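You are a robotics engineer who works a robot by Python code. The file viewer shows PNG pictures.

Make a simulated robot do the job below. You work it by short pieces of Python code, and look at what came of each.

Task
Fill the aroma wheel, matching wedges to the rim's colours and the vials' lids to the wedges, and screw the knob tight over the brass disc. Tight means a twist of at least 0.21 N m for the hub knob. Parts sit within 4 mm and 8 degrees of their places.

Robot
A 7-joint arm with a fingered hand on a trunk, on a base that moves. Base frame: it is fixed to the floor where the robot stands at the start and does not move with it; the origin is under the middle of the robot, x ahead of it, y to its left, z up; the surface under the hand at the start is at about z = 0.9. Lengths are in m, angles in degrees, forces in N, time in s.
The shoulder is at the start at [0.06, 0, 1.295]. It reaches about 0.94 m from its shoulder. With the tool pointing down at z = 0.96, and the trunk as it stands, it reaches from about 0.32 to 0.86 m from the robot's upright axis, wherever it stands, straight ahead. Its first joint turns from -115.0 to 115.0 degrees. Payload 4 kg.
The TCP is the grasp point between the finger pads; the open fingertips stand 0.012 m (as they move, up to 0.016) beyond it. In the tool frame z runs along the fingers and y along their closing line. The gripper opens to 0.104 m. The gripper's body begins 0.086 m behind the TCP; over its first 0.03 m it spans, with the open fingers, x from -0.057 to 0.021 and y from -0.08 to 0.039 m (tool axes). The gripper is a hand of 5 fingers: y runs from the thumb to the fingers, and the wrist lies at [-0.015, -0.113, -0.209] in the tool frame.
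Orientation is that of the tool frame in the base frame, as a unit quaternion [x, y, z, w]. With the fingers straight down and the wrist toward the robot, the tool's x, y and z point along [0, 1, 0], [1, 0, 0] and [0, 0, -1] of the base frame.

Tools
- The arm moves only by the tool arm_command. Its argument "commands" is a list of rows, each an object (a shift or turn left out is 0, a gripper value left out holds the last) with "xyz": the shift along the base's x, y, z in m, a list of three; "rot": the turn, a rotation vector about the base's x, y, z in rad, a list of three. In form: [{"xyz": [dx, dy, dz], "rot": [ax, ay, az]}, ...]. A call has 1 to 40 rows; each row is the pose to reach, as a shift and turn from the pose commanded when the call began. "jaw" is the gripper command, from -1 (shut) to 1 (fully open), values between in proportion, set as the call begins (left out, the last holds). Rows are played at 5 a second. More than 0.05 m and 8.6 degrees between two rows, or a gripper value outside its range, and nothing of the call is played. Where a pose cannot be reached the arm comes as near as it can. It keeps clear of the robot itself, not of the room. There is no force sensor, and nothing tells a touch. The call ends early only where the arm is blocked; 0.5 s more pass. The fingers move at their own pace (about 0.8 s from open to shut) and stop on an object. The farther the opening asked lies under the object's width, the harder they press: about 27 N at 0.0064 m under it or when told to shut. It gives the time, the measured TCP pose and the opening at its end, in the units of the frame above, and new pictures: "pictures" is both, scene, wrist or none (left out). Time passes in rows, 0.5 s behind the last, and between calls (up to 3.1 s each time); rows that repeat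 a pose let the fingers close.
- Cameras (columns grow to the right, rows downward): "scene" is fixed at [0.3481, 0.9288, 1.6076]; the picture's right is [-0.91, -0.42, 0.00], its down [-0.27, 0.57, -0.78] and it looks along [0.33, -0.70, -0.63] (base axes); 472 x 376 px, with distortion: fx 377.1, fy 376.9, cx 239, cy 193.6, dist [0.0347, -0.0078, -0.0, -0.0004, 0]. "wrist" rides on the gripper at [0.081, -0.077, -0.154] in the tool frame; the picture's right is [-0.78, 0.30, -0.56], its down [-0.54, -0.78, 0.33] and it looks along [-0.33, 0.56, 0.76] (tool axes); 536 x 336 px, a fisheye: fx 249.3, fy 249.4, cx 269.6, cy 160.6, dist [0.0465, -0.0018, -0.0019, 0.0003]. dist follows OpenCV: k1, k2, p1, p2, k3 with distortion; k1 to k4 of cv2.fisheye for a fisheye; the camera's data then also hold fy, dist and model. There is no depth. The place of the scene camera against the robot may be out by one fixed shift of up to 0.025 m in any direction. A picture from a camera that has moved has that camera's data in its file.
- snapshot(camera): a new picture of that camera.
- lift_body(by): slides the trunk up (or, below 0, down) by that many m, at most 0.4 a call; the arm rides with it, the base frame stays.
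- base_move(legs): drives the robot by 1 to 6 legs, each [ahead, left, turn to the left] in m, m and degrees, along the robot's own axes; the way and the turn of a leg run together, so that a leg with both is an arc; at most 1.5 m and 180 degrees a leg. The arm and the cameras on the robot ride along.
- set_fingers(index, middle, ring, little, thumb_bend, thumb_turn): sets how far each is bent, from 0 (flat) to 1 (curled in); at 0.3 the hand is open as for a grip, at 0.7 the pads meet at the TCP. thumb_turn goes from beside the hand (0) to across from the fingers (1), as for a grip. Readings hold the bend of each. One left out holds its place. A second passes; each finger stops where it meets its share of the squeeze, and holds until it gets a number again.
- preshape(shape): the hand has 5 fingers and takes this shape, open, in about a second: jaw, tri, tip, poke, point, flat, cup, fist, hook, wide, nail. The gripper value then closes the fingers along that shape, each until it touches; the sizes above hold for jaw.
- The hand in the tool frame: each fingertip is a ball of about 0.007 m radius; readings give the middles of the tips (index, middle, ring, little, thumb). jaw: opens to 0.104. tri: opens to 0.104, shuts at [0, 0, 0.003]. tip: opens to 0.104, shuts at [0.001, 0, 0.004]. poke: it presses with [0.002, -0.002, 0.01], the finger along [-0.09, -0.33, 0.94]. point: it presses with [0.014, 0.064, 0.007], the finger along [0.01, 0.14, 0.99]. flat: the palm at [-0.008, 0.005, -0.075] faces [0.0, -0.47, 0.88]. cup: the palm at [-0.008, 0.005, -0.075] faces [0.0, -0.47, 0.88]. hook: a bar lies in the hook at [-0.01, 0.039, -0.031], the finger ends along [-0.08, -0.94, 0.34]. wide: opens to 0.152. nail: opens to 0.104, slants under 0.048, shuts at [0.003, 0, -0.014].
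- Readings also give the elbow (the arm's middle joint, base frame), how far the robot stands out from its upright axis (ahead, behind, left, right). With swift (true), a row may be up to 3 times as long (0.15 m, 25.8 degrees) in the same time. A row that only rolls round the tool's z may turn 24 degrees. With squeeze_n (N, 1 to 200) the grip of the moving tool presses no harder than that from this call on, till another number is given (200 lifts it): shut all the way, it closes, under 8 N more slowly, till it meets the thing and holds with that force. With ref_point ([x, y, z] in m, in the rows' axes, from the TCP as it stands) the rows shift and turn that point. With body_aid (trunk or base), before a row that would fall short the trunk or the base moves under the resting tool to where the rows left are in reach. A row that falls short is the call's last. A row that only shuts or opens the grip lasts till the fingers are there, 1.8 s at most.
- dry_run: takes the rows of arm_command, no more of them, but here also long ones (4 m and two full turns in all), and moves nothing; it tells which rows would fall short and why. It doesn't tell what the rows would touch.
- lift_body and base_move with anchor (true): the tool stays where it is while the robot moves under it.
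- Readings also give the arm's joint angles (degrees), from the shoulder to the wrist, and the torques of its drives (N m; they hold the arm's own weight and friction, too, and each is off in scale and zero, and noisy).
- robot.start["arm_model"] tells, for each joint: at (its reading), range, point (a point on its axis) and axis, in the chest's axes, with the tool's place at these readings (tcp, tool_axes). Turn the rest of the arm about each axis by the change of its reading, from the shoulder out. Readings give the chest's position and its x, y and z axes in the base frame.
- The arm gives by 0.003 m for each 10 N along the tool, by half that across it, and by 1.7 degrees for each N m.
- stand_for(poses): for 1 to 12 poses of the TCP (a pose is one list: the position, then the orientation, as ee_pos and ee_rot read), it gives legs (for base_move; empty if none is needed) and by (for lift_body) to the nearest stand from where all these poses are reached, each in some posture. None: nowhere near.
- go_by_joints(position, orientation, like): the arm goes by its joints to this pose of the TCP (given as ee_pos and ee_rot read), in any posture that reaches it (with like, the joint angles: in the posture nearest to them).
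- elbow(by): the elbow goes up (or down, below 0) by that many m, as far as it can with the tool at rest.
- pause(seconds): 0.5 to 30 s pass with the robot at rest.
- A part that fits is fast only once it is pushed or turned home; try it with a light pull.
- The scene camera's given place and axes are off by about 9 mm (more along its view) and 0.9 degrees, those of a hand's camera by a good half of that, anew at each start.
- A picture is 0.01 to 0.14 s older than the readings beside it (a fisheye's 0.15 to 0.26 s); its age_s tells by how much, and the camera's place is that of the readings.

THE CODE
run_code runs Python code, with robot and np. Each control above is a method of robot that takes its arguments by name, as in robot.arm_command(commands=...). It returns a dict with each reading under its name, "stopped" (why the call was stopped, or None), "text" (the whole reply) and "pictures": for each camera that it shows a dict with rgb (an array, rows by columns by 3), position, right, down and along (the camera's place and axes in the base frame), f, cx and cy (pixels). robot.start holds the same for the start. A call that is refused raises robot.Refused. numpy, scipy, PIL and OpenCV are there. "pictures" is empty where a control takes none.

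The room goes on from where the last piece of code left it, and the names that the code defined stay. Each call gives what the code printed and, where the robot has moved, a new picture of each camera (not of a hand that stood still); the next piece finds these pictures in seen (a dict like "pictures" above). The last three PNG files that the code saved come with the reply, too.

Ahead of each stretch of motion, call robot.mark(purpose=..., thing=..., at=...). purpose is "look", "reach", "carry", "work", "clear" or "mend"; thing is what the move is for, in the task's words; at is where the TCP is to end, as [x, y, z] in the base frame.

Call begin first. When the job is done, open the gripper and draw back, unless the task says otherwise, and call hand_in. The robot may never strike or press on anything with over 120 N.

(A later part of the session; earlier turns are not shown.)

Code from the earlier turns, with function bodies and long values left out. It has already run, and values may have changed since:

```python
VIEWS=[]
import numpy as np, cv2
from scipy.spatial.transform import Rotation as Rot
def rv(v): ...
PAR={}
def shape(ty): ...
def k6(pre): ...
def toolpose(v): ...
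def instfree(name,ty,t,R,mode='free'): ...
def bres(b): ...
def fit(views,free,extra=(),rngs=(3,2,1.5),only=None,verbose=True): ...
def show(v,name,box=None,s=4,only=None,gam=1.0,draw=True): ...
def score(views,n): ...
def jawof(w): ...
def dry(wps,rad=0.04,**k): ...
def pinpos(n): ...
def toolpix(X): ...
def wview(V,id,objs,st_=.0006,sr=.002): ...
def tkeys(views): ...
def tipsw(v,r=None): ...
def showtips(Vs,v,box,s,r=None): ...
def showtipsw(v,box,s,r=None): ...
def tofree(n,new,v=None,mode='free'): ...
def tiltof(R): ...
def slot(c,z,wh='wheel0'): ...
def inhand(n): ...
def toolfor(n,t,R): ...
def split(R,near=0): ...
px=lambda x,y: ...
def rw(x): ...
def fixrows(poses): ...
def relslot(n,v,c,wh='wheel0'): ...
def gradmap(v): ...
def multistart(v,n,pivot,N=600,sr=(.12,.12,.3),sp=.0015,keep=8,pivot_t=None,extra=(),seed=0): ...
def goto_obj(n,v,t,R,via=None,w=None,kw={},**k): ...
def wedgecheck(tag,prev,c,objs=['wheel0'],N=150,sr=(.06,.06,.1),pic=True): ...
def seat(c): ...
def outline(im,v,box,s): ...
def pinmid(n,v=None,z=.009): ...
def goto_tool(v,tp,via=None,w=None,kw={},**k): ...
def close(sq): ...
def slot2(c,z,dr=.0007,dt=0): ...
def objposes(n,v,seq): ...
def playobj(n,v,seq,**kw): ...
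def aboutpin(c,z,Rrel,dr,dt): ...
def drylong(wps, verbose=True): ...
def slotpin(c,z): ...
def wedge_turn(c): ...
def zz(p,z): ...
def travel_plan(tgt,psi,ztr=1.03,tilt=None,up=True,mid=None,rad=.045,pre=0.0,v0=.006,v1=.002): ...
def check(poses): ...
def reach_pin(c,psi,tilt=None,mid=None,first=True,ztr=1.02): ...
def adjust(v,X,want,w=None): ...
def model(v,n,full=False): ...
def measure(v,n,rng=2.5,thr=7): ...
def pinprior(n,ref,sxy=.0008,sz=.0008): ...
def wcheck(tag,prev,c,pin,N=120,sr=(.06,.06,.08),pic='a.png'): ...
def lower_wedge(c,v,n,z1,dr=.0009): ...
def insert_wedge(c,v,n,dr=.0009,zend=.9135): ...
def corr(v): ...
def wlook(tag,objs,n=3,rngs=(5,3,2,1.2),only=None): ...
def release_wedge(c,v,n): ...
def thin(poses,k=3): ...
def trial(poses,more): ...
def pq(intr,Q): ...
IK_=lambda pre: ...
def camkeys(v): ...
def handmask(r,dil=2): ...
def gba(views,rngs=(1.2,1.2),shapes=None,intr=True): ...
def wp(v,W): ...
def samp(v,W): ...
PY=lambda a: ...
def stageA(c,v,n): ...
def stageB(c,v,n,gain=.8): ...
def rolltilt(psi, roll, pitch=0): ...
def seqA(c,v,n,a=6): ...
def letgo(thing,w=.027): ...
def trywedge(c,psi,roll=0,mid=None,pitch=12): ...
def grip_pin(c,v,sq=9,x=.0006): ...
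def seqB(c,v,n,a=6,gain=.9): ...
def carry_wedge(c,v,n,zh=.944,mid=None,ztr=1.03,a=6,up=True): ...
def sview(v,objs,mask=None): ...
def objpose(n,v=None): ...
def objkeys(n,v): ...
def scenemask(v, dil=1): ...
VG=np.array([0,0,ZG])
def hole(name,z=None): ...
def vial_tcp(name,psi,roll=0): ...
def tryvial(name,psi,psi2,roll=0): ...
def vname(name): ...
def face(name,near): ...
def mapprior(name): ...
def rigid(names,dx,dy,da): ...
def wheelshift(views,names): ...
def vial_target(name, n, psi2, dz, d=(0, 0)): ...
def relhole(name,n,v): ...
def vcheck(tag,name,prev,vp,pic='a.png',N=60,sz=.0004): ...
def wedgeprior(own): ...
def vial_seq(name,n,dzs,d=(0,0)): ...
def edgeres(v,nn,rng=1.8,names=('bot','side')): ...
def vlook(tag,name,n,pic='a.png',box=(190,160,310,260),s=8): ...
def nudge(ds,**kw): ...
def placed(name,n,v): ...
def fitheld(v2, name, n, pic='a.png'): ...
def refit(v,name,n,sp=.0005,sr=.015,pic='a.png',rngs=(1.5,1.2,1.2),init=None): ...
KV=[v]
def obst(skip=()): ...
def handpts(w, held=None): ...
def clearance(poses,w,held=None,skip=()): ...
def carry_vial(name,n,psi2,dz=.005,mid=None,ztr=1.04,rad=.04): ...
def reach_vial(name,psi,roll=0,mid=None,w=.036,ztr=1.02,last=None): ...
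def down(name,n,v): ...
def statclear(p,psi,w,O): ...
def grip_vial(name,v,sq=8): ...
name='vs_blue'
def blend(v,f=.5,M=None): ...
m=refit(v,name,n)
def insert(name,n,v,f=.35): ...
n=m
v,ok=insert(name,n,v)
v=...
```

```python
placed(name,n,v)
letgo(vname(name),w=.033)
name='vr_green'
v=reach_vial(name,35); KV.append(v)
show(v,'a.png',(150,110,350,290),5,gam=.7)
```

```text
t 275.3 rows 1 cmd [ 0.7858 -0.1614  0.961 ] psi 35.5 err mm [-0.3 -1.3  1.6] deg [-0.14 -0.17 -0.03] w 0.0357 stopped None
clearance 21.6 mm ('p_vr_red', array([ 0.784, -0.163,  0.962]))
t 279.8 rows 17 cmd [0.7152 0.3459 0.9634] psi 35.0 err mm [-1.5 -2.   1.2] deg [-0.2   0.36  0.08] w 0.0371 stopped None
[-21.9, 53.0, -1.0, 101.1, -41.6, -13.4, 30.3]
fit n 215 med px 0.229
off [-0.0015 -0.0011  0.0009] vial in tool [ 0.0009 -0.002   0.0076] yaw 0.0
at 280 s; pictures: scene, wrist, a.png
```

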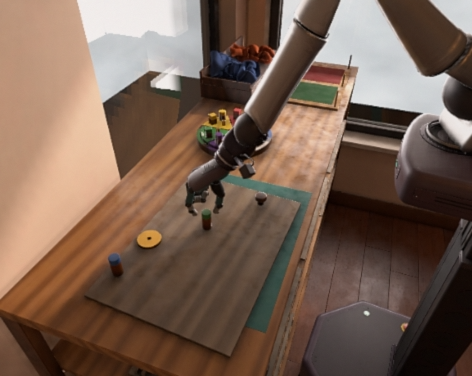

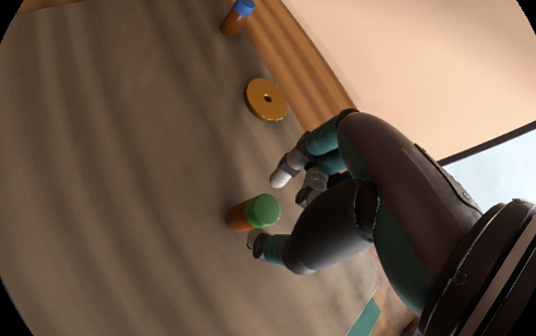

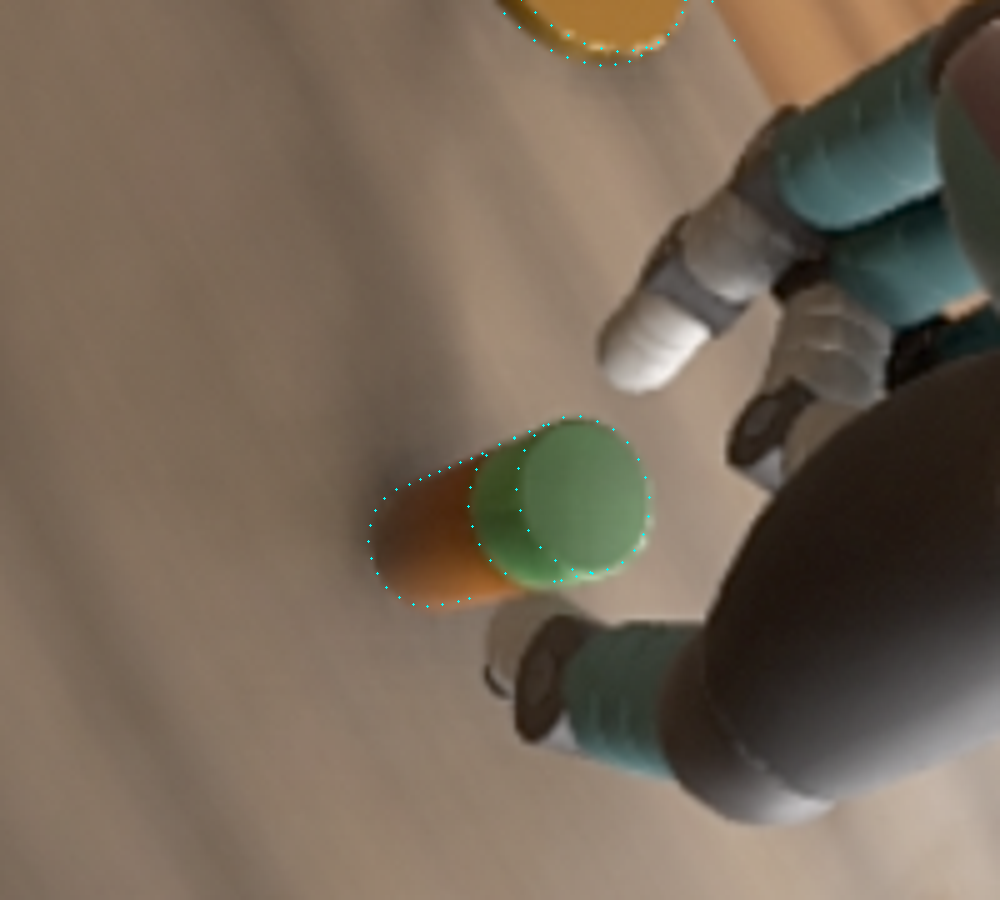

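```python
v2,n=grip_vial(name,v); KV.append(v2)
```

```text
t 280.4 rows 2 cmd [0.7138 0.3458 0.9592] psi 35.0 err mm [-1.7 -0.9 -0.2] deg [-0.2   0.36  0.08] w 0.0371 stopped None
t 282.2 rows 1 cmd [0.7138 0.3458 0.9592] psi 35.0 err mm [-1.7 -1.  -0.2] deg [-0.2   0.36  0.08] w 0.0223 stopped None
[0.0004, 0.0174, 0.0028] [0.0002, -0.0172, 0.0029]
fit n 143 med px 0.220
off [-2.  -0.8 -0. ]
scores [np.float64(12.2), np.float64(12.2), np.float64(12.2)]
grip pt [0.8025 0.747  2.2969] foot moved [0.7 1.  0.2] tilt [-0.7 -0.4] turn 0.0
bot-4:-0.1(1) bot-3:-0.2(2) bot-2:-0.6(1) bot2:0.9(3) bot3:0.1(3) bot4:0.1(2) lid-4:1.0(1) lid-3:0.2(3) lid-2:0.1(1) lid3:0.8(1) lid4:1.1(2) lids1:-0.3(2) side1:0.1(7) top-1:-0.3(1) top0:0.1(4) top1:0.1(2) top3:1.2(2) top4:-0.3(1)
at 282 s; pictures: scene, wrist, a.png
```

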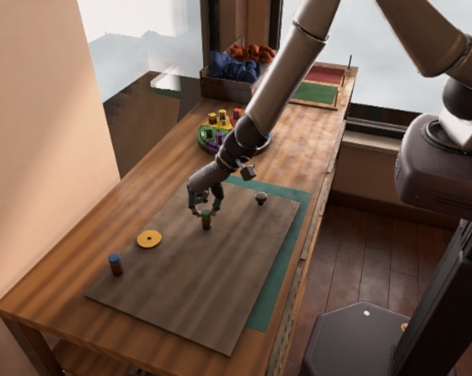

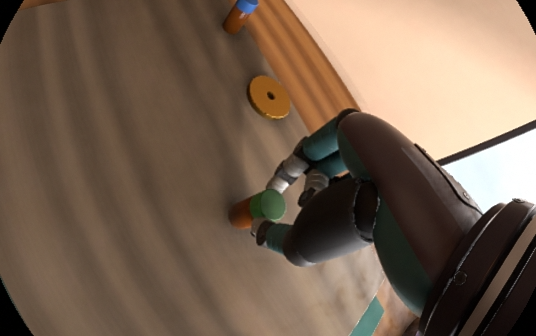

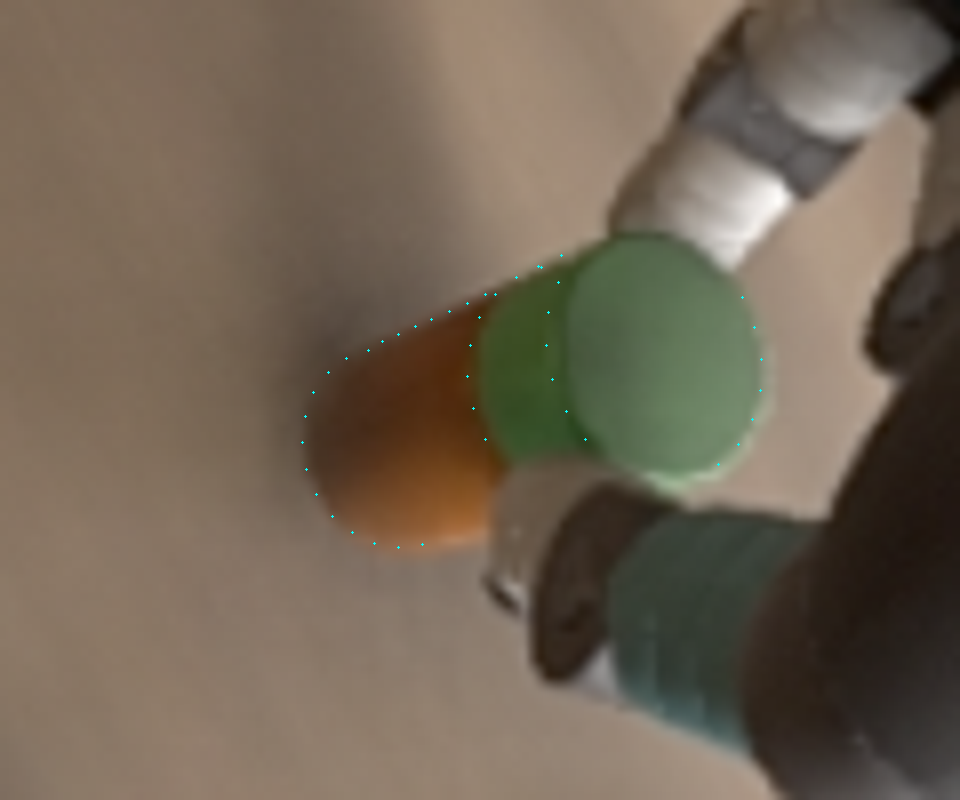

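```python
def fitheld(v2,name,n,pic='a.png'):
    ty=name[:2]; ft=np.array(v2['r']['fingertips']); ymid=(ft[0,1]+ft[4,1])/2
    v2['objs']=[o for o in v2['objs'] if o!='g_'+name and o!=n]+[n]
    t0,R0=objpose(name); tt,RR=toolpose(v2); th,Rh=RR.T@(t0-tt),RR.T@R0
    best=[]
    for f,dx in ((0,0),(1,0),(.3,-.0015),(.3,.0015)):
        g=th+Rh@VG; g1=g.copy(); g1[1]=ymid+.0004; g1[0]+=dx; foot=th+(g1-g)*f
        ax=(g1-foot)/np.linalg.norm(g1-foot); z0=Rh[:,2]; cr=np.cross(z0,ax); R=rv(cr)@Rh
        instfree(n,ty,g1-R@VG,R,'hand')
        def pr():
            t,R=inhand(n); tw,Rw=objpose(n,v2); gp=t+R@VG; dr=Rot.from_matrix(R0.T@Rw).as_rotvec()
            return np.r_[(gp[1]-ymid-.0004)/.0006,(gp[0]-g[0])/.002,(tw[2]-t0[2]-.0002)/.0004,(tw[:2]-t0[:2])/.003,dr/[.06,.06,.06 if ty=='vs' else .002]]
        fit([v2],k6(n),extra=[(pr,k6(n))],only=[n],rngs=(2,1.5,1.2,1.2),verbose=False); best.append((score([v2],n),*inhand(n)))
    print('scores',[round(b[0],1) for b in best]); b=max(best,key=lambda a:a[0]); instfree(n,ty,b[1],b[2],'hand')
    tw,Rw=objpose(n,v2); tl,yw=tiltof(Rw); print('grip pt',(b[1]+b[2]@VG)*1e3,'foot moved',((tw-t0)*1e3).round(1),'tilt',tl.round(1),'turn %.1f'%(yw-tiltof(R0)[1])); edgeres(v2,n)
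    if pic: show(v2,pic,(190,160,310,260),8,gam=.7)
fitheld(v2,name,n)
```

```text
scores [np.float64(12.4), np.float64(12.4), np.float64(10.8), np.float64(12.4)]
grip pt [0.7656 0.9726 2.3172] foot moved [0.7 1.  0.2] tilt [-0.9 -0.1] turn 0.0
bot-4:-0.1(1) bot-3:-0.2(2) bot-2:-0.7(1) bot2:0.9(3) bot3:0.1(3) bot4:0.1(2) lid-4:0.9(1) lid-3:0.4(3) lid-2:0.2(1) lid3:0.5(1) lid4:1.0(2) lids1:-0.5(2) side1:0.1(7) top-1:-0.1(1) top0:0.1(4) top1:0.0(2) top3:0.9(2) top4:-0.4(1)
at 282 s; pictures: a.png
```

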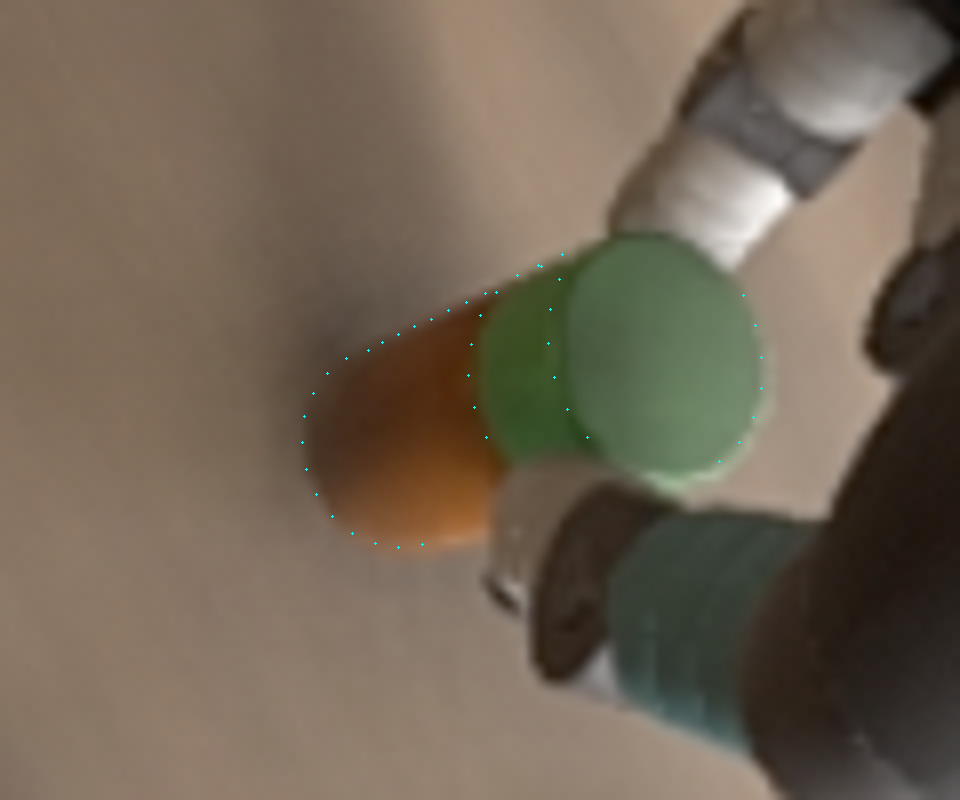

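```python
t,R=inhand(n); g=t+R@VG+[-.001,-.0003,0]; ax=(g-t)/np.linalg.norm(g-t); instfree(n,'vr',t,rv(np.cross(R[:,2],ax))@R,'hand'); edgeres(v2,n)
carry_vial(name,n,30)
v=vlook('hover',name,n,pic=None); m=refit(v,name,n)
```

```text
bot-4:-0.2(1) bot-3:-0.3(2) bot-2:-0.6(1) bot2:0.9(3) bot3:0.1(3) bot4:-0.0(2) lid-4:-0.1(1) lid-3:-0.5(2) lid-2:-1.1(1) lid3:0.3(1) lid4:0.1(2) lids1:0.8(1) side1:0.8(4) side2:0.5(3) top-4:0.8(1) top-3:0.5(1) top-1:0.3(1) top0:1.0(4) top1:0.6(2) top3:0.4(2) top4:0.4(2)
clearance 15.5 mm ('p_vs_green', array([ 0.926, -0.053,  1.012]))
t 286.8 rows 16 cmd [ 0.9285 -0.0536  0.9865] psi 30.0 err mm [-3.2 -2.5  1.9] deg [ 0.08 -0.09  0.16] w 0.0223 stopped None
[39.9, 88.9, 66.7, 41.2, -45.9, 45.9, -44.6]
fit n 670 med px 0.234
bottom-hole mm [-0.48  0.05  4.97] tilt [ 0.2 -0.2] yaw 0.0
tool-cmd [-2.6 -1.9  1. ] tips [0.0004, 0.0174, 0.0028] [-0.0004, -0.0169, 0.0034]
bot-4:-0.6(1) bot-3:0.3(3) bot-2:0.8(1) bot2:-0.2(3) bot3:-0.6(3) bot4:-0.7(2) lid-4:0.0(1) lid-3:-0.7(2) lid-2:-1.1(1) lid3:0.3(1) lid4:0.2(2) lids1:0.9(1) side1:0.7(4) side2:-0.2(3) top-4:-0.3(1) top-3:-0.1(1) top-1:-0.2(1) top0:-0.2(4) top1:-0.0(2) top3:0.2(2) top4:-0.9(2)
foot shift [ 0.29 -0.44 -0.05] grip shift [ 0.01 -0.07 -0.05] rot [ 0.5  0.4 -0. ]
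bottom-hole mm [-1.    0.08  5.02] tilt [0.2 0.4] yaw 0.0
bot-4:-0.3(1) bot-3:0.1(3) bot-2:1.0(1) bot2:0.1(3) bot3:-0.1(3) bot4:-0.3(2) lid-4:0.0(1) lid-3:-0.7(2) lid-2:-1.2(1) lid3:0.4(1) lid4:0.2(2) lids1:0.9(1) side1:0.6(5) side2:-0.2(2) top-4:-0.5(1) top-3:-0.2(1) top-1:-0.3(1) top0:-0.2(4) top1:0.0(2) top3:0.0(2) top4:-0.3(1)
at 287 s; pictures: scene, wrist, a.png
```

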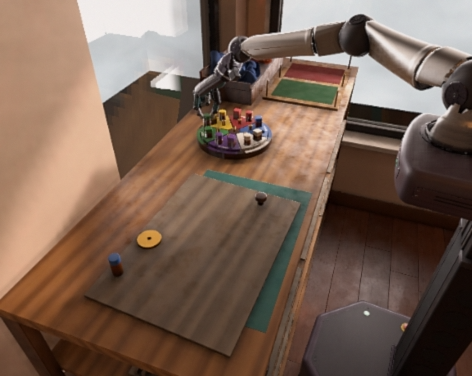

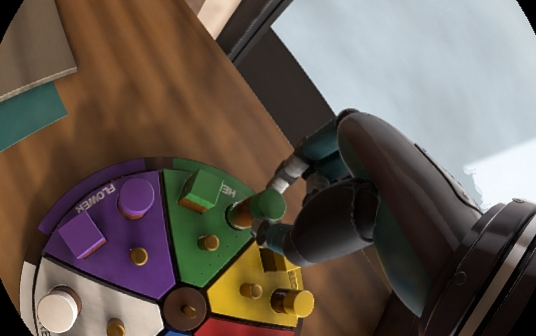

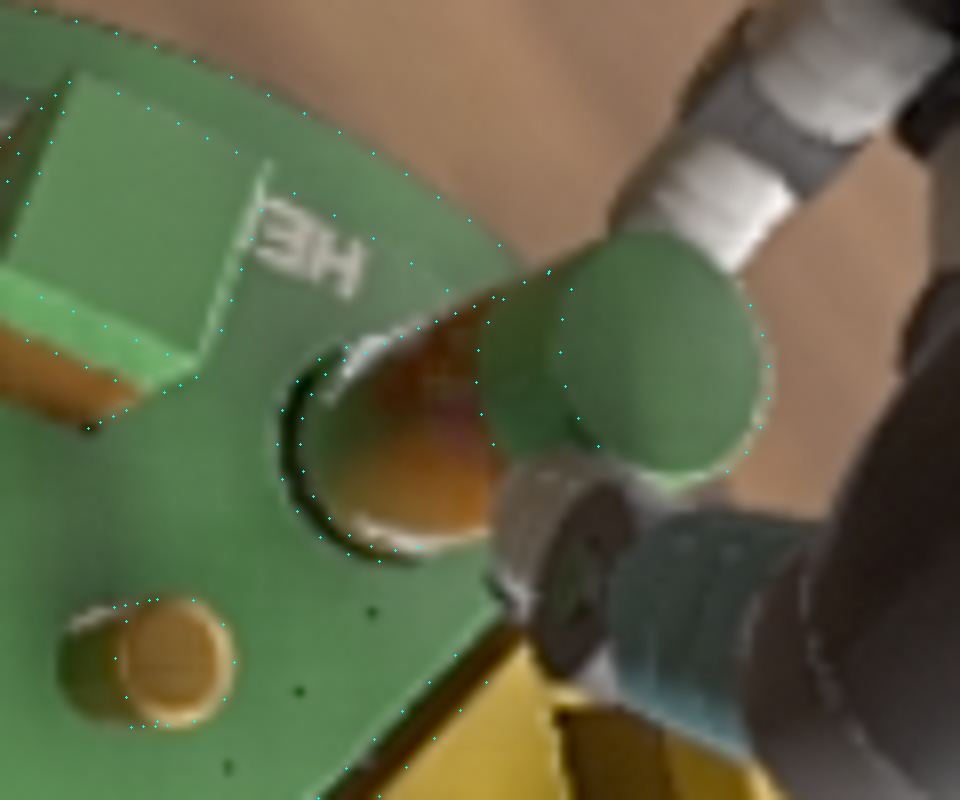

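```python
n=m
v,ok=insert(name,n,v)
if ok: v=down(name,n,v)
for a in(30,45): tryvial('vr_blue',a,30)
```

```text
t 287.8 rows 4 cmd [ 0.9289 -0.0538  0.9782] psi 29.9 err mm [-1.1 -2.5  1.2] deg [-0.06  0.11  0.22] w 0.0223 stopped None
fit n 661 med px 0.237
bottom-hole mm [-0.22 -0.69 -2.19] tilt [-0.2  0.2] yaw 0.0
tool-cmd [-2.3 -2.1  2. ] tips [0.0004, 0.0174, 0.0028] [-0.0004, -0.0169, 0.0034]
lid-3:-0.8(2) lid-2:-1.0(1) lid3:0.2(1) lid4:0.1(2) lids1:0.9(1) side1:0.8(5) side2:-0.0(2) top-4:-0.5(1) top-3:0.0(1) top-1:-0.2(1) top0:0.5(4) top1:0.0(2) top3:0.1(2) top4:-0.8(2)
t 289.0 rows 4 cmd [ 0.9288 -0.0536  0.9609] psi 29.8 err mm [-1.7 -2.5  1.7] deg [ 0.07 -0.07 -0.33] w 0.0221 stopped None
fit n 597 med px 0.230
bottom-hole mm [  0.56   0.75 -19.55] tilt [ 0.  -0.1] yaw 0.0
tool-cmd [-1.7 -1.   1.9] tips [0.0004, 0.0174, 0.0028] [-0.0004, -0.0169, 0.0034]
lid-4:0.0(1) lid-3:-0.5(2) lid-2:-1.0(1) lid3:0.3(1) lid4:0.1(2) lids1:0.7(1) side1:0.5(4) top-4:-0.4(1) top-3:-0.3(1) top-1:0.7(1) top0:-0.2(4) top1:-0.0(2) top3:0.1(2) top4:-0.3(2)
vr_blue 30 30 0 20 14 every row is in reach
vr_blue 45 30 0 20 14 every row is in reach
at 289 s; pictures: scene, wrist, a.png, b.png
```

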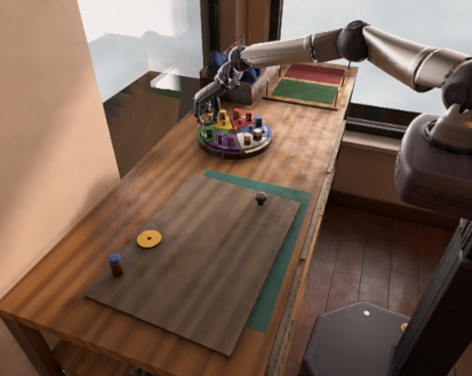

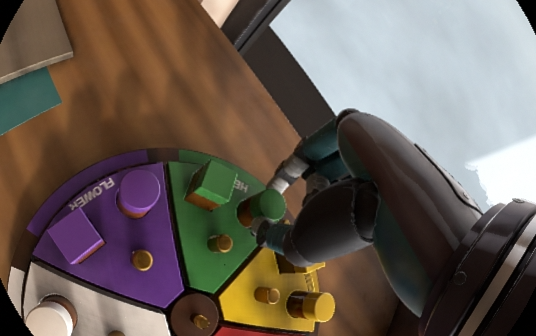

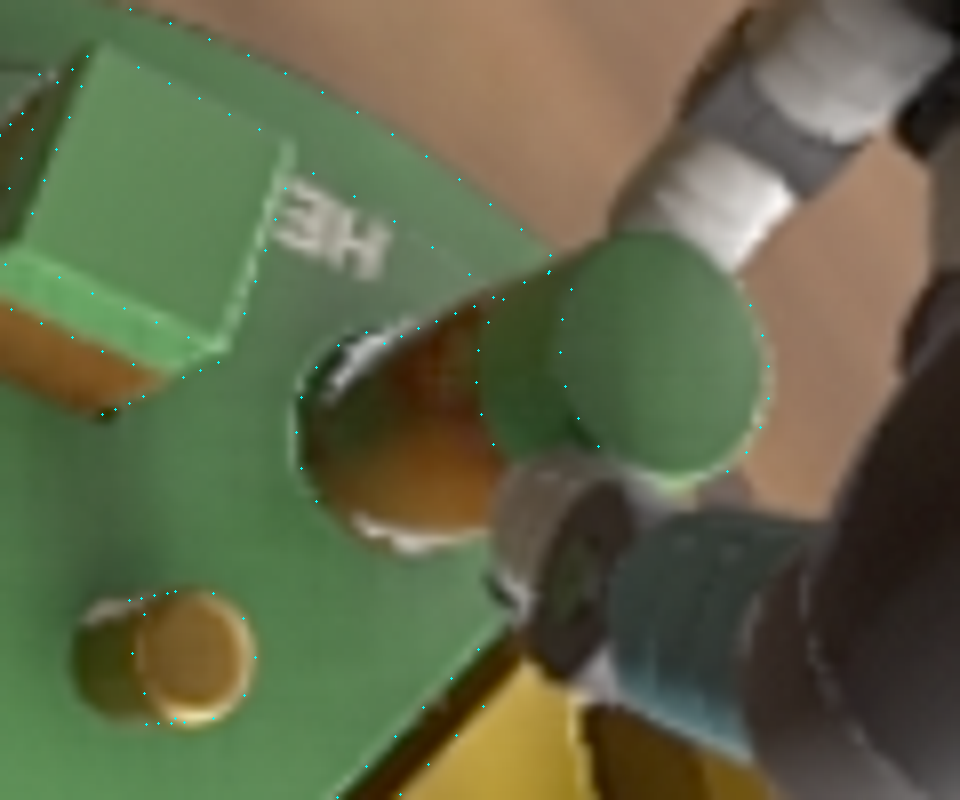

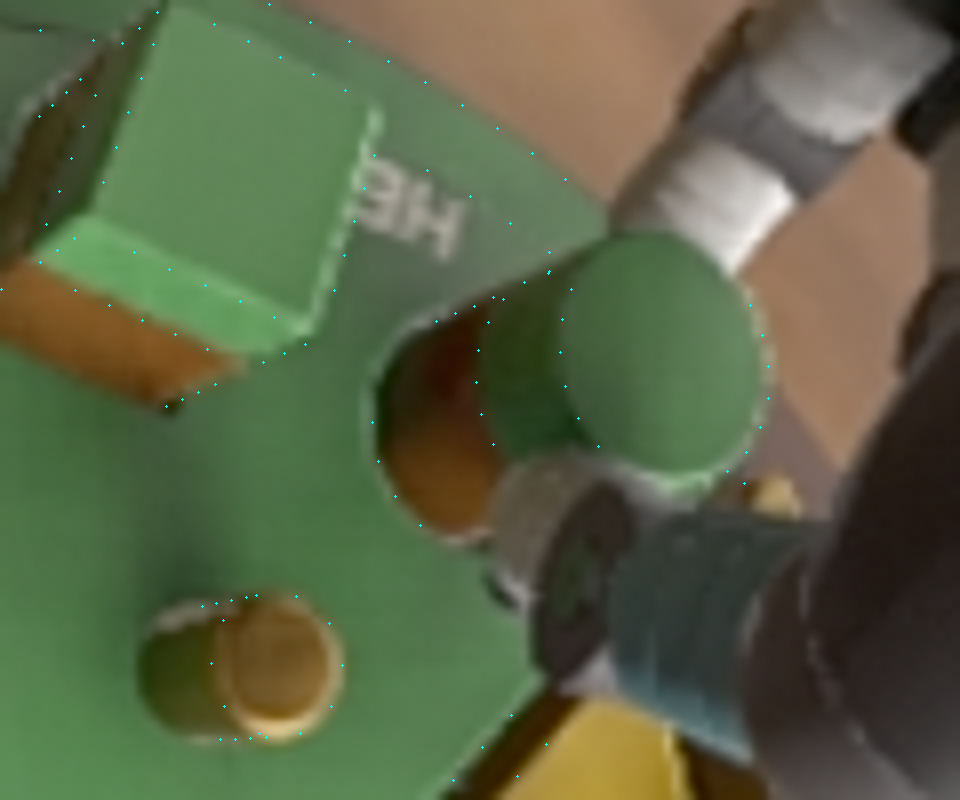

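```python
placed(name,n,v)
letgo(vname(name),w=.034)
name='vr_blue'
v=reach_vial(name,35); KV.append(v)
show(v,'a.png',(150,110,350,290),5,gam=.7)
```

```text
t 290.5 rows 1 cmd [ 0.9288 -0.0536  0.9609] psi 29.8 err mm [-1.8 -2.3  1.2] deg [ 0.02  0.08 -0.33] w 0.0381 stopped None
clearance 25.3 mm ('p_vs_green', array([ 0.927, -0.055,  0.962]))
t 295.8 rows 20 cmd [0.824  0.5597 0.9634] psi 35.0 err mm [-2.5 -3.   1.4] deg [-0.05 -0.1  -0.03] w 0.039 stopped None
[-22.4, 78.9, 33.7, 48.8, -60.7, 26.5, 32.8]
fit n 143 med px 0.220
off [-0.0022 -0.0018  0.0014] vial in tool [ 0.001  -0.0011  0.0081] yaw 0.0
at 296 s; pictures: scene, wrist, a.png
```

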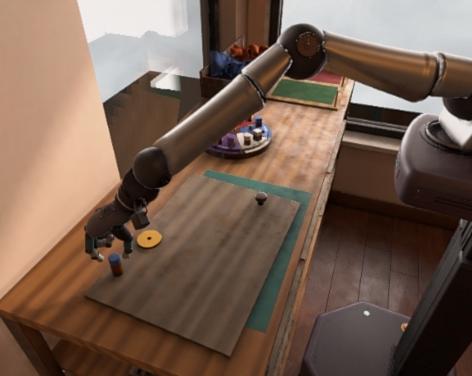

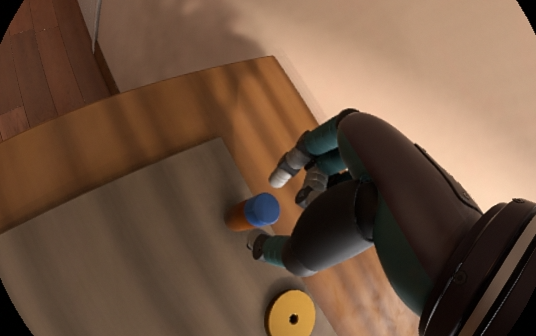

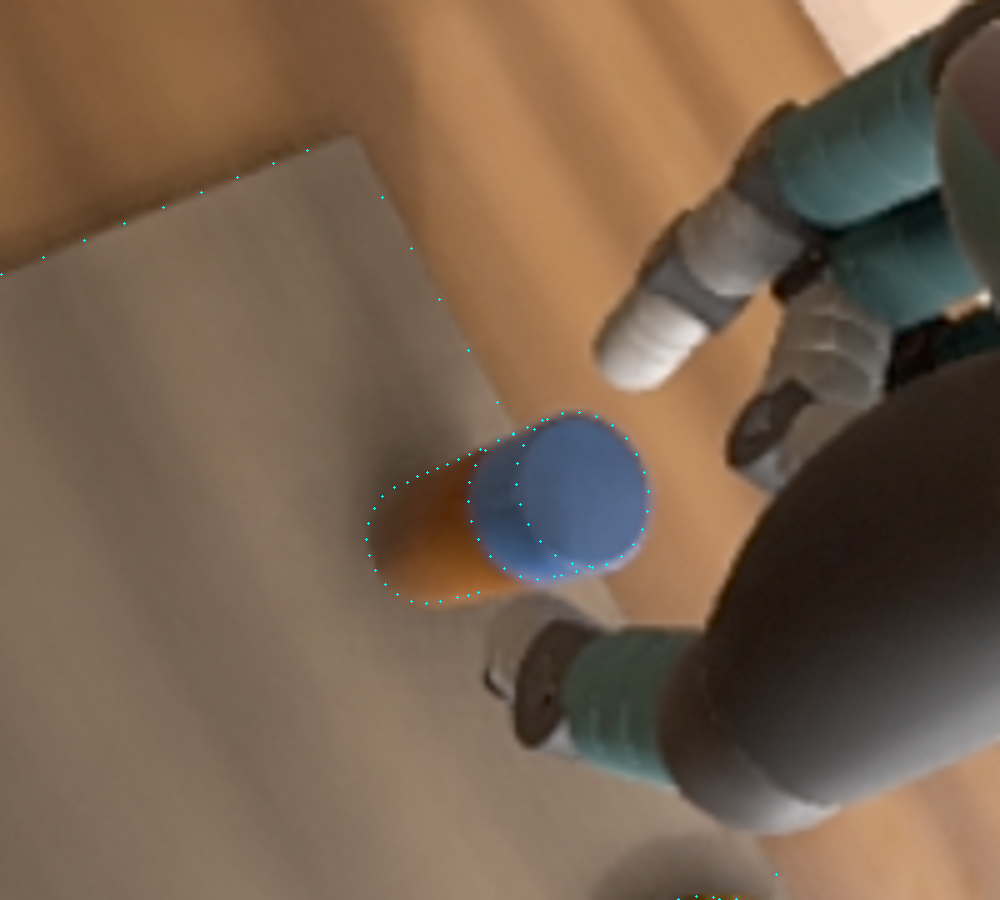

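```python
v2,n=grip_vial(name,v); KV.append(v2)
```

```text
t 296.5 rows 2 cmd [0.8229 0.5599 0.959 ] psi 35.0 err mm [-0.9 -3.1  0.9] deg [-0.15 -0.05 -0.03] w 0.039 stopped None
t 298.1 rows 1 cmd [0.8229 0.5599 0.959 ] psi 35.0 err mm [-1.  -2.9  0.8] deg [-0.05 -0.1  -0.03] w 0.0235 stopped None
[0.0002, 0.0162, 0.003] [-0.0003, -0.0158, 0.002]
fit n 85 med px 0.209
off [-1.8 -0.9  1.3]
scores [np.float64(12.5), np.float64(12.7), np.float64(12.5), np.float64(12.6)]
grip pt [-0.429   0.6871  3.4457] foot moved [1.  0.6 0.2] tilt [-0.2  0.8] turn -0.0
bot-4:-0.2(1) bot-3:-0.9(1) bot-2:0.2(1) bot2:-1.0(3) bot3:0.1(3) bot4:0.0(2) lid-4:0.5(1) lid-3:0.3(3) lid-2:0.2(1) lid3:0.1(1) lid4:0.5(2) lids1:-0.5(2) side1:-0.2(7) side2:0.4(1) top-4:1.5(1) top-3:1.3(1) top-1:-0.0(1) top0:0.1(4) top1:0.1(1) top3:0.3(1) top4:1.1(2)
at 298 s; pictures: scene, wrist, a.png
```

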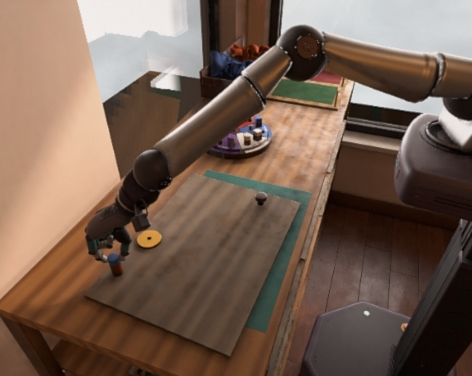

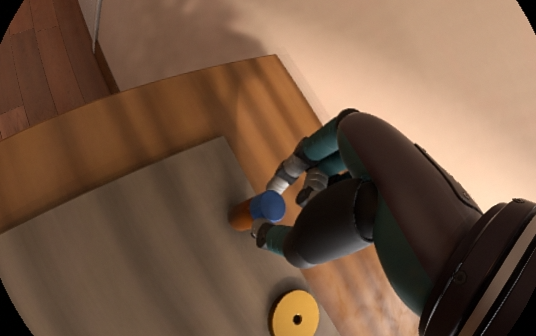

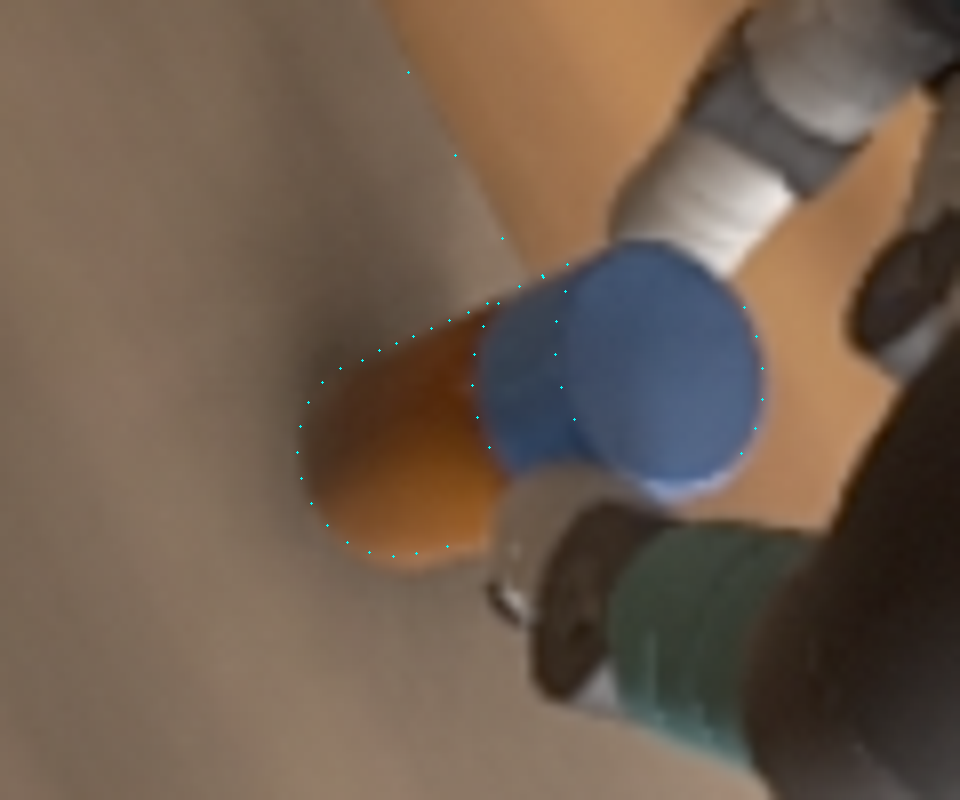

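```python
t,R=inhand(n); instfree(n,'vr',t+[-.0004,-.0005,0],R,'hand'); edgeres(v2,n)
carry_vial(name,n,30)
v=vlook('hover',name,n,pic=None); m=refit(v,name,n)
```

```text
bot-4:-0.5(1) bot-3:-1.1(1) bot-2:-0.5(1) bot2:-0.5(3) bot3:0.4(3) bot4:-0.0(2) lid-4:0.3(1) lid-3:-0.1(3) lid-2:-0.6(1) lid3:0.4(1) lid4:0.3(2) lids1:0.3(1) side1:0.6(7) side2:-0.8(1) top-4:1.0(1) top-3:0.9(1) top-1:-0.1(1) top0:0.3(4) top1:0.7(1) top4:1.1(2)
clearance 17.2 mm ('p_vs_blue', array([ 0.756, -0.126,  1.004]))
t 303.5 rows 21 cmd [ 0.7578 -0.1243  0.9876] psi 30.0 err mm [-1.7 -2.3 -0.5] deg [-0.02  0.36 -0.  ] w 0.0224 stopped None
[71.7, 83.1, 67.5, 79.4, -52.8, 37.4, -42.0]
fit n 733 med px 0.260
bottom-hole mm [-0.19 -1.32  3.9 ] tilt [-0.   0.3] yaw 0.0
tool-cmd [-1.9 -3.1 -0.1] tips [0.0012, 0.0163, 0.0026] [0.0008, -0.0174, 0.0035]
bot-4:-0.8(1) bot-3:-0.4(3) bot-2:0.5(1) bot2:1.3(3) bot3:0.4(3) bot4:-0.4(2) lid-4:0.3(1) lid-3:-0.2(3) lid-2:-0.0(1) lid3:0.1(1) lid4:-0.1(2) lids1:-0.2(1) side1:0.7(7) top-4:1.1(1) top-3:0.6(1) top-1:-1.2(1) top0:-0.3(4) top1:0.2(2) top3:0.3(1) top4:1.0(2)
foot shift [ 0.73  0.55 -0.03] grip shift [ 0.16  0.25 -0.03] rot [-0.4  0.7  0. ]
bottom-hole mm [-0.08 -0.42  3.94] tilt [0.8 0.3] yaw 0.0
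bot-4:-0.4(1) bot-3:0.5(3) bot-2:1.6(1) bot2:0.4(3) bot3:0.0(3) bot4:-0.2(2) lid-4:0.0(1) lid-3:0.3(3) lid-2:0.5(1) lid3:-0.0(1) lid4:-0.1(2) lids1:-0.7(1) side2:-0.0(7) top-4:0.9(1) top-3:0.6(1) top-1:-1.1(1) top0:-0.3(4) top1:-0.0(2) top3:0.1(1) top4:0.9(2)
at 303 s; pictures: scene, wrist, a.png
```

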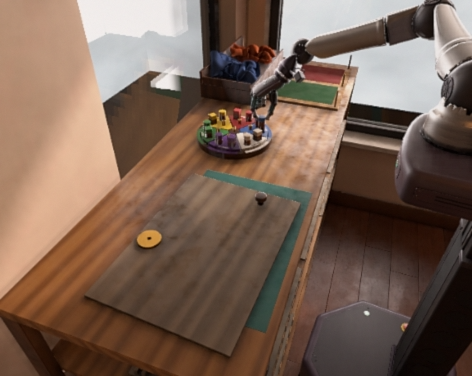

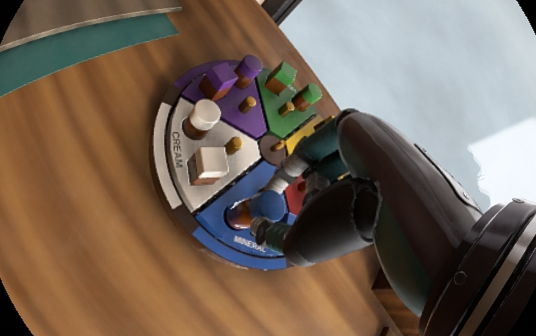

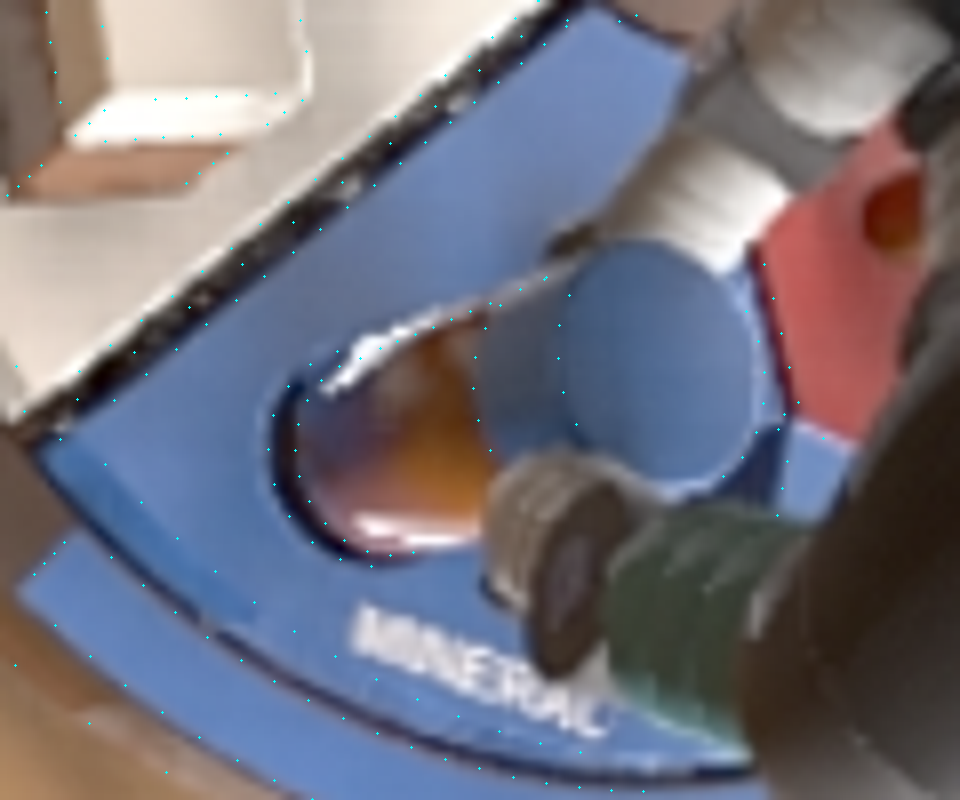

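```python
n=m
v,ok=insert(name,n,v,f=.45)
if ok: v=down(name,n,v)
```

```text
t 304.8 rows 4 cmd [ 0.7576 -0.1242  0.9794] psi 30.1 err mm [-3.5 -1.7  0.7] deg [-0.02  0.23  0.05] w 0.0223 stopped None
fit n 710 med px 0.296
bottom-hole mm [-0.46 -0.08 -3.76] tilt [-0. -0.] yaw 0.0
tool-cmd [-2.5 -2.2  0.4] tips [0.0012, 0.0163, 0.0026] [0.0008, -0.0174, 0.0035]
lid-3:0.4(3) lid-2:0.7(1) lid3:-0.0(1) lid4:-0.1(2) lids1:-0.9(1) side2:-0.1(7) top-4:0.6(1) top-3:0.5(1) top-1:0.9(1) top0:0.1(4) top1:-0.0(2) top3:0.1(1) top4:0.8(2)
t 305.8 rows 4 cmd [ 0.7579 -0.1245  0.9621] psi 30.3 err mm [-0.4 -2.1  1.6] deg [-0.11  0.34 -0.29] w 0.022 stopped None
fit n 678 med px 0.285
bottom-hole mm [  0.1    0.16 -19.61] tilt [0.1 0. ] yaw 0.0
tool-cmd [-2.2 -1.7  1.9] tips [0.0006, 0.0171, 0.0043] [0.0001, -0.016, 0.0024]
lid-4:0.5(1) lid-3:0.8(3) lid-2:0.7(1) lid4:0.6(2) lids1:-0.8(1) side2:-0.6(4) top-4:0.0(1) top-3:0.8(1) top-1:0.6(1) top0:-0.9(4) top1:-0.1(1) top4:0.8(2)
at 306 s; pictures: scene, wrist, a.png, b.png
```

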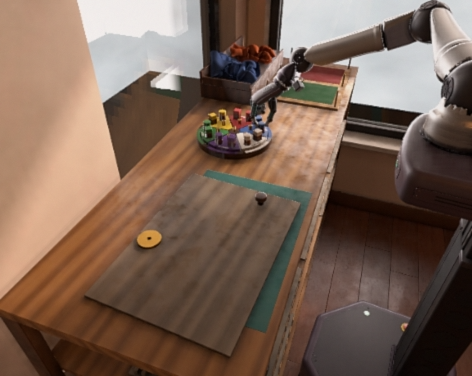

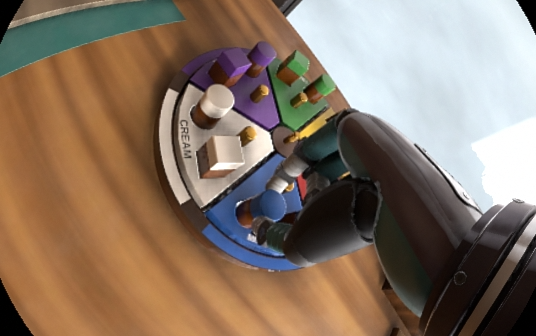

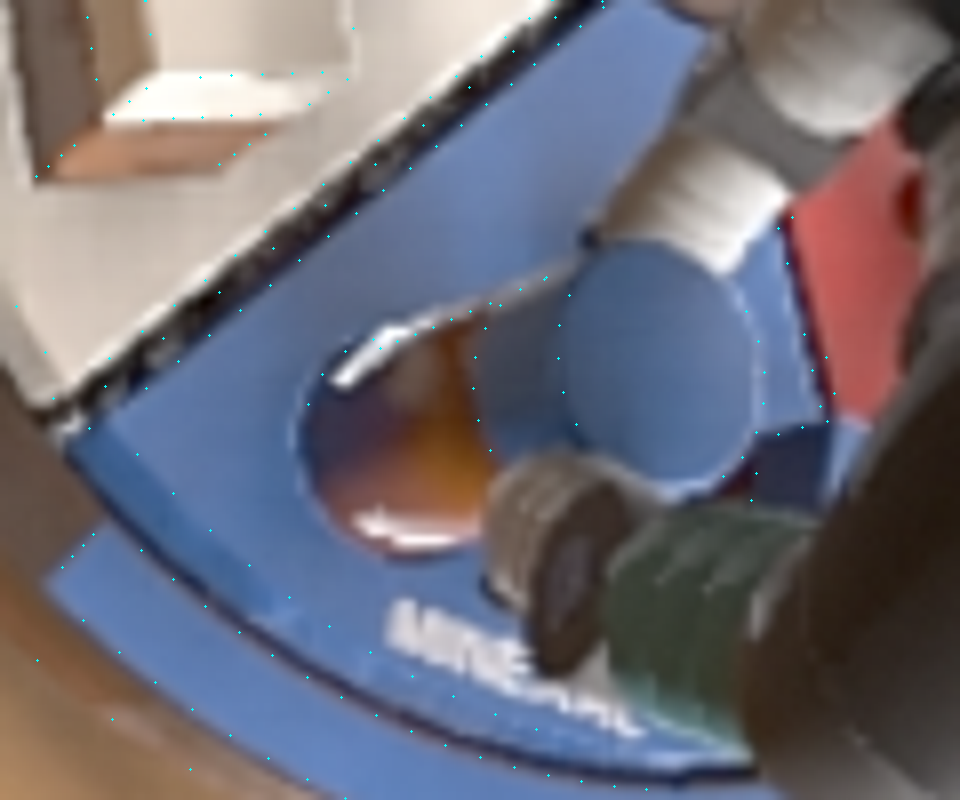

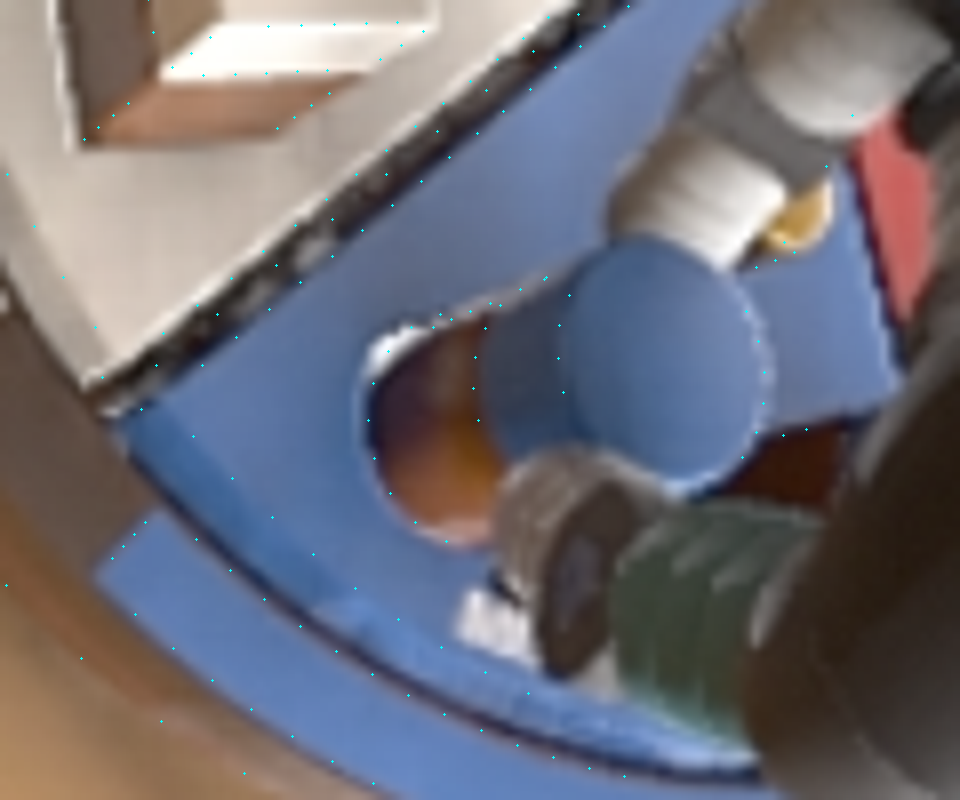

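```python
placed(name,n,v); VL=v
print(shape('disc'),shape('knob'),[k for k in PAR if k.startswith(('disc','knob'))])
from PIL import Image
def crops(views,obj,zc,half=.04,size=330,draw=False,gam=.75):
    out=[]
    for vv in views:
        t,_=objpose(obj); 
        uv,nr,vis,nm,ln=model(dict(vv,objs=[obj]),obj,True)
        c=(uv.min(0)+uv.max(0))/2; h=max(np.ptp(uv,axis=0).max()*.7,12)
        H,W=vv['img'].shape[:2]
        if not(5<c[0]<W-5 and 5<c[1]<H-5) or vis.sum()<10: continue
        im=Image.fromarray((255*(np.clip(vv['img'],0,255)/255)**gam).astype(np.uint8)).transform((size,size),Image.EXTENT,(c[0]+.5-h,c[1]+.5-h,c[0]+.5+h,c[1]+.5+h),Image.BICUBIC); a=np.array(im)
        if draw:
            for q in uv[vis]:
                x,y=((q-c+h)/(2*h)*size).round().astype(int)
                if 0<=x<size and 0<=y<size: a[y,x]=(0,255,255)
        cv2.putText(a,vv['id'],(4,16),0,.5,(255,255,0),1); out.append((h,a))
    return out
def sheet(cs,name,nc=4,nmax=12):
    cs=[a for h,a in sorted(cs,key=lambda x:-x[0])[:nmax]]
    while len(cs)%nc: cs.append(np.zeros_like(cs[0]))
    Image.fromarray(np.vstack([np.hstack(cs[i:i+nc]) for i in range(0,len(cs),nc)])).save(name)
import cv2
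print(type(VIEWS),len(VIEWS),VL['img'].dtype,VL['img'].max())
sheet(crops(KV,'disc0',0),'a.png'); sheet(crops(KV,'knob0',0),'b.png')
```

```text
{'r': np.float64(0.02885108413582747), 'h': np.float64(0.007177898493881705), 'hr': np.float64(0.004505893169946618)} {'r': np.float64(0.01310304247923759), 'h': np.float64(0.028758158315318666), 'lh': np.float64(0.01425627368016229), 'b': np.float64(0.008538355435297176)} ['disc.r', 'disc.h', 'disc.hr', 'knob.r', 'knob.h', 'knob.lh', 'knob.b', 'disc0.x', 'disc0.y', 'disc0.c', 'knob0.x', 'knob0.y', 'knob0.c']
<class 'list'> 117 float64 255.0
at 306 s; pictures: a.png, b.png
```

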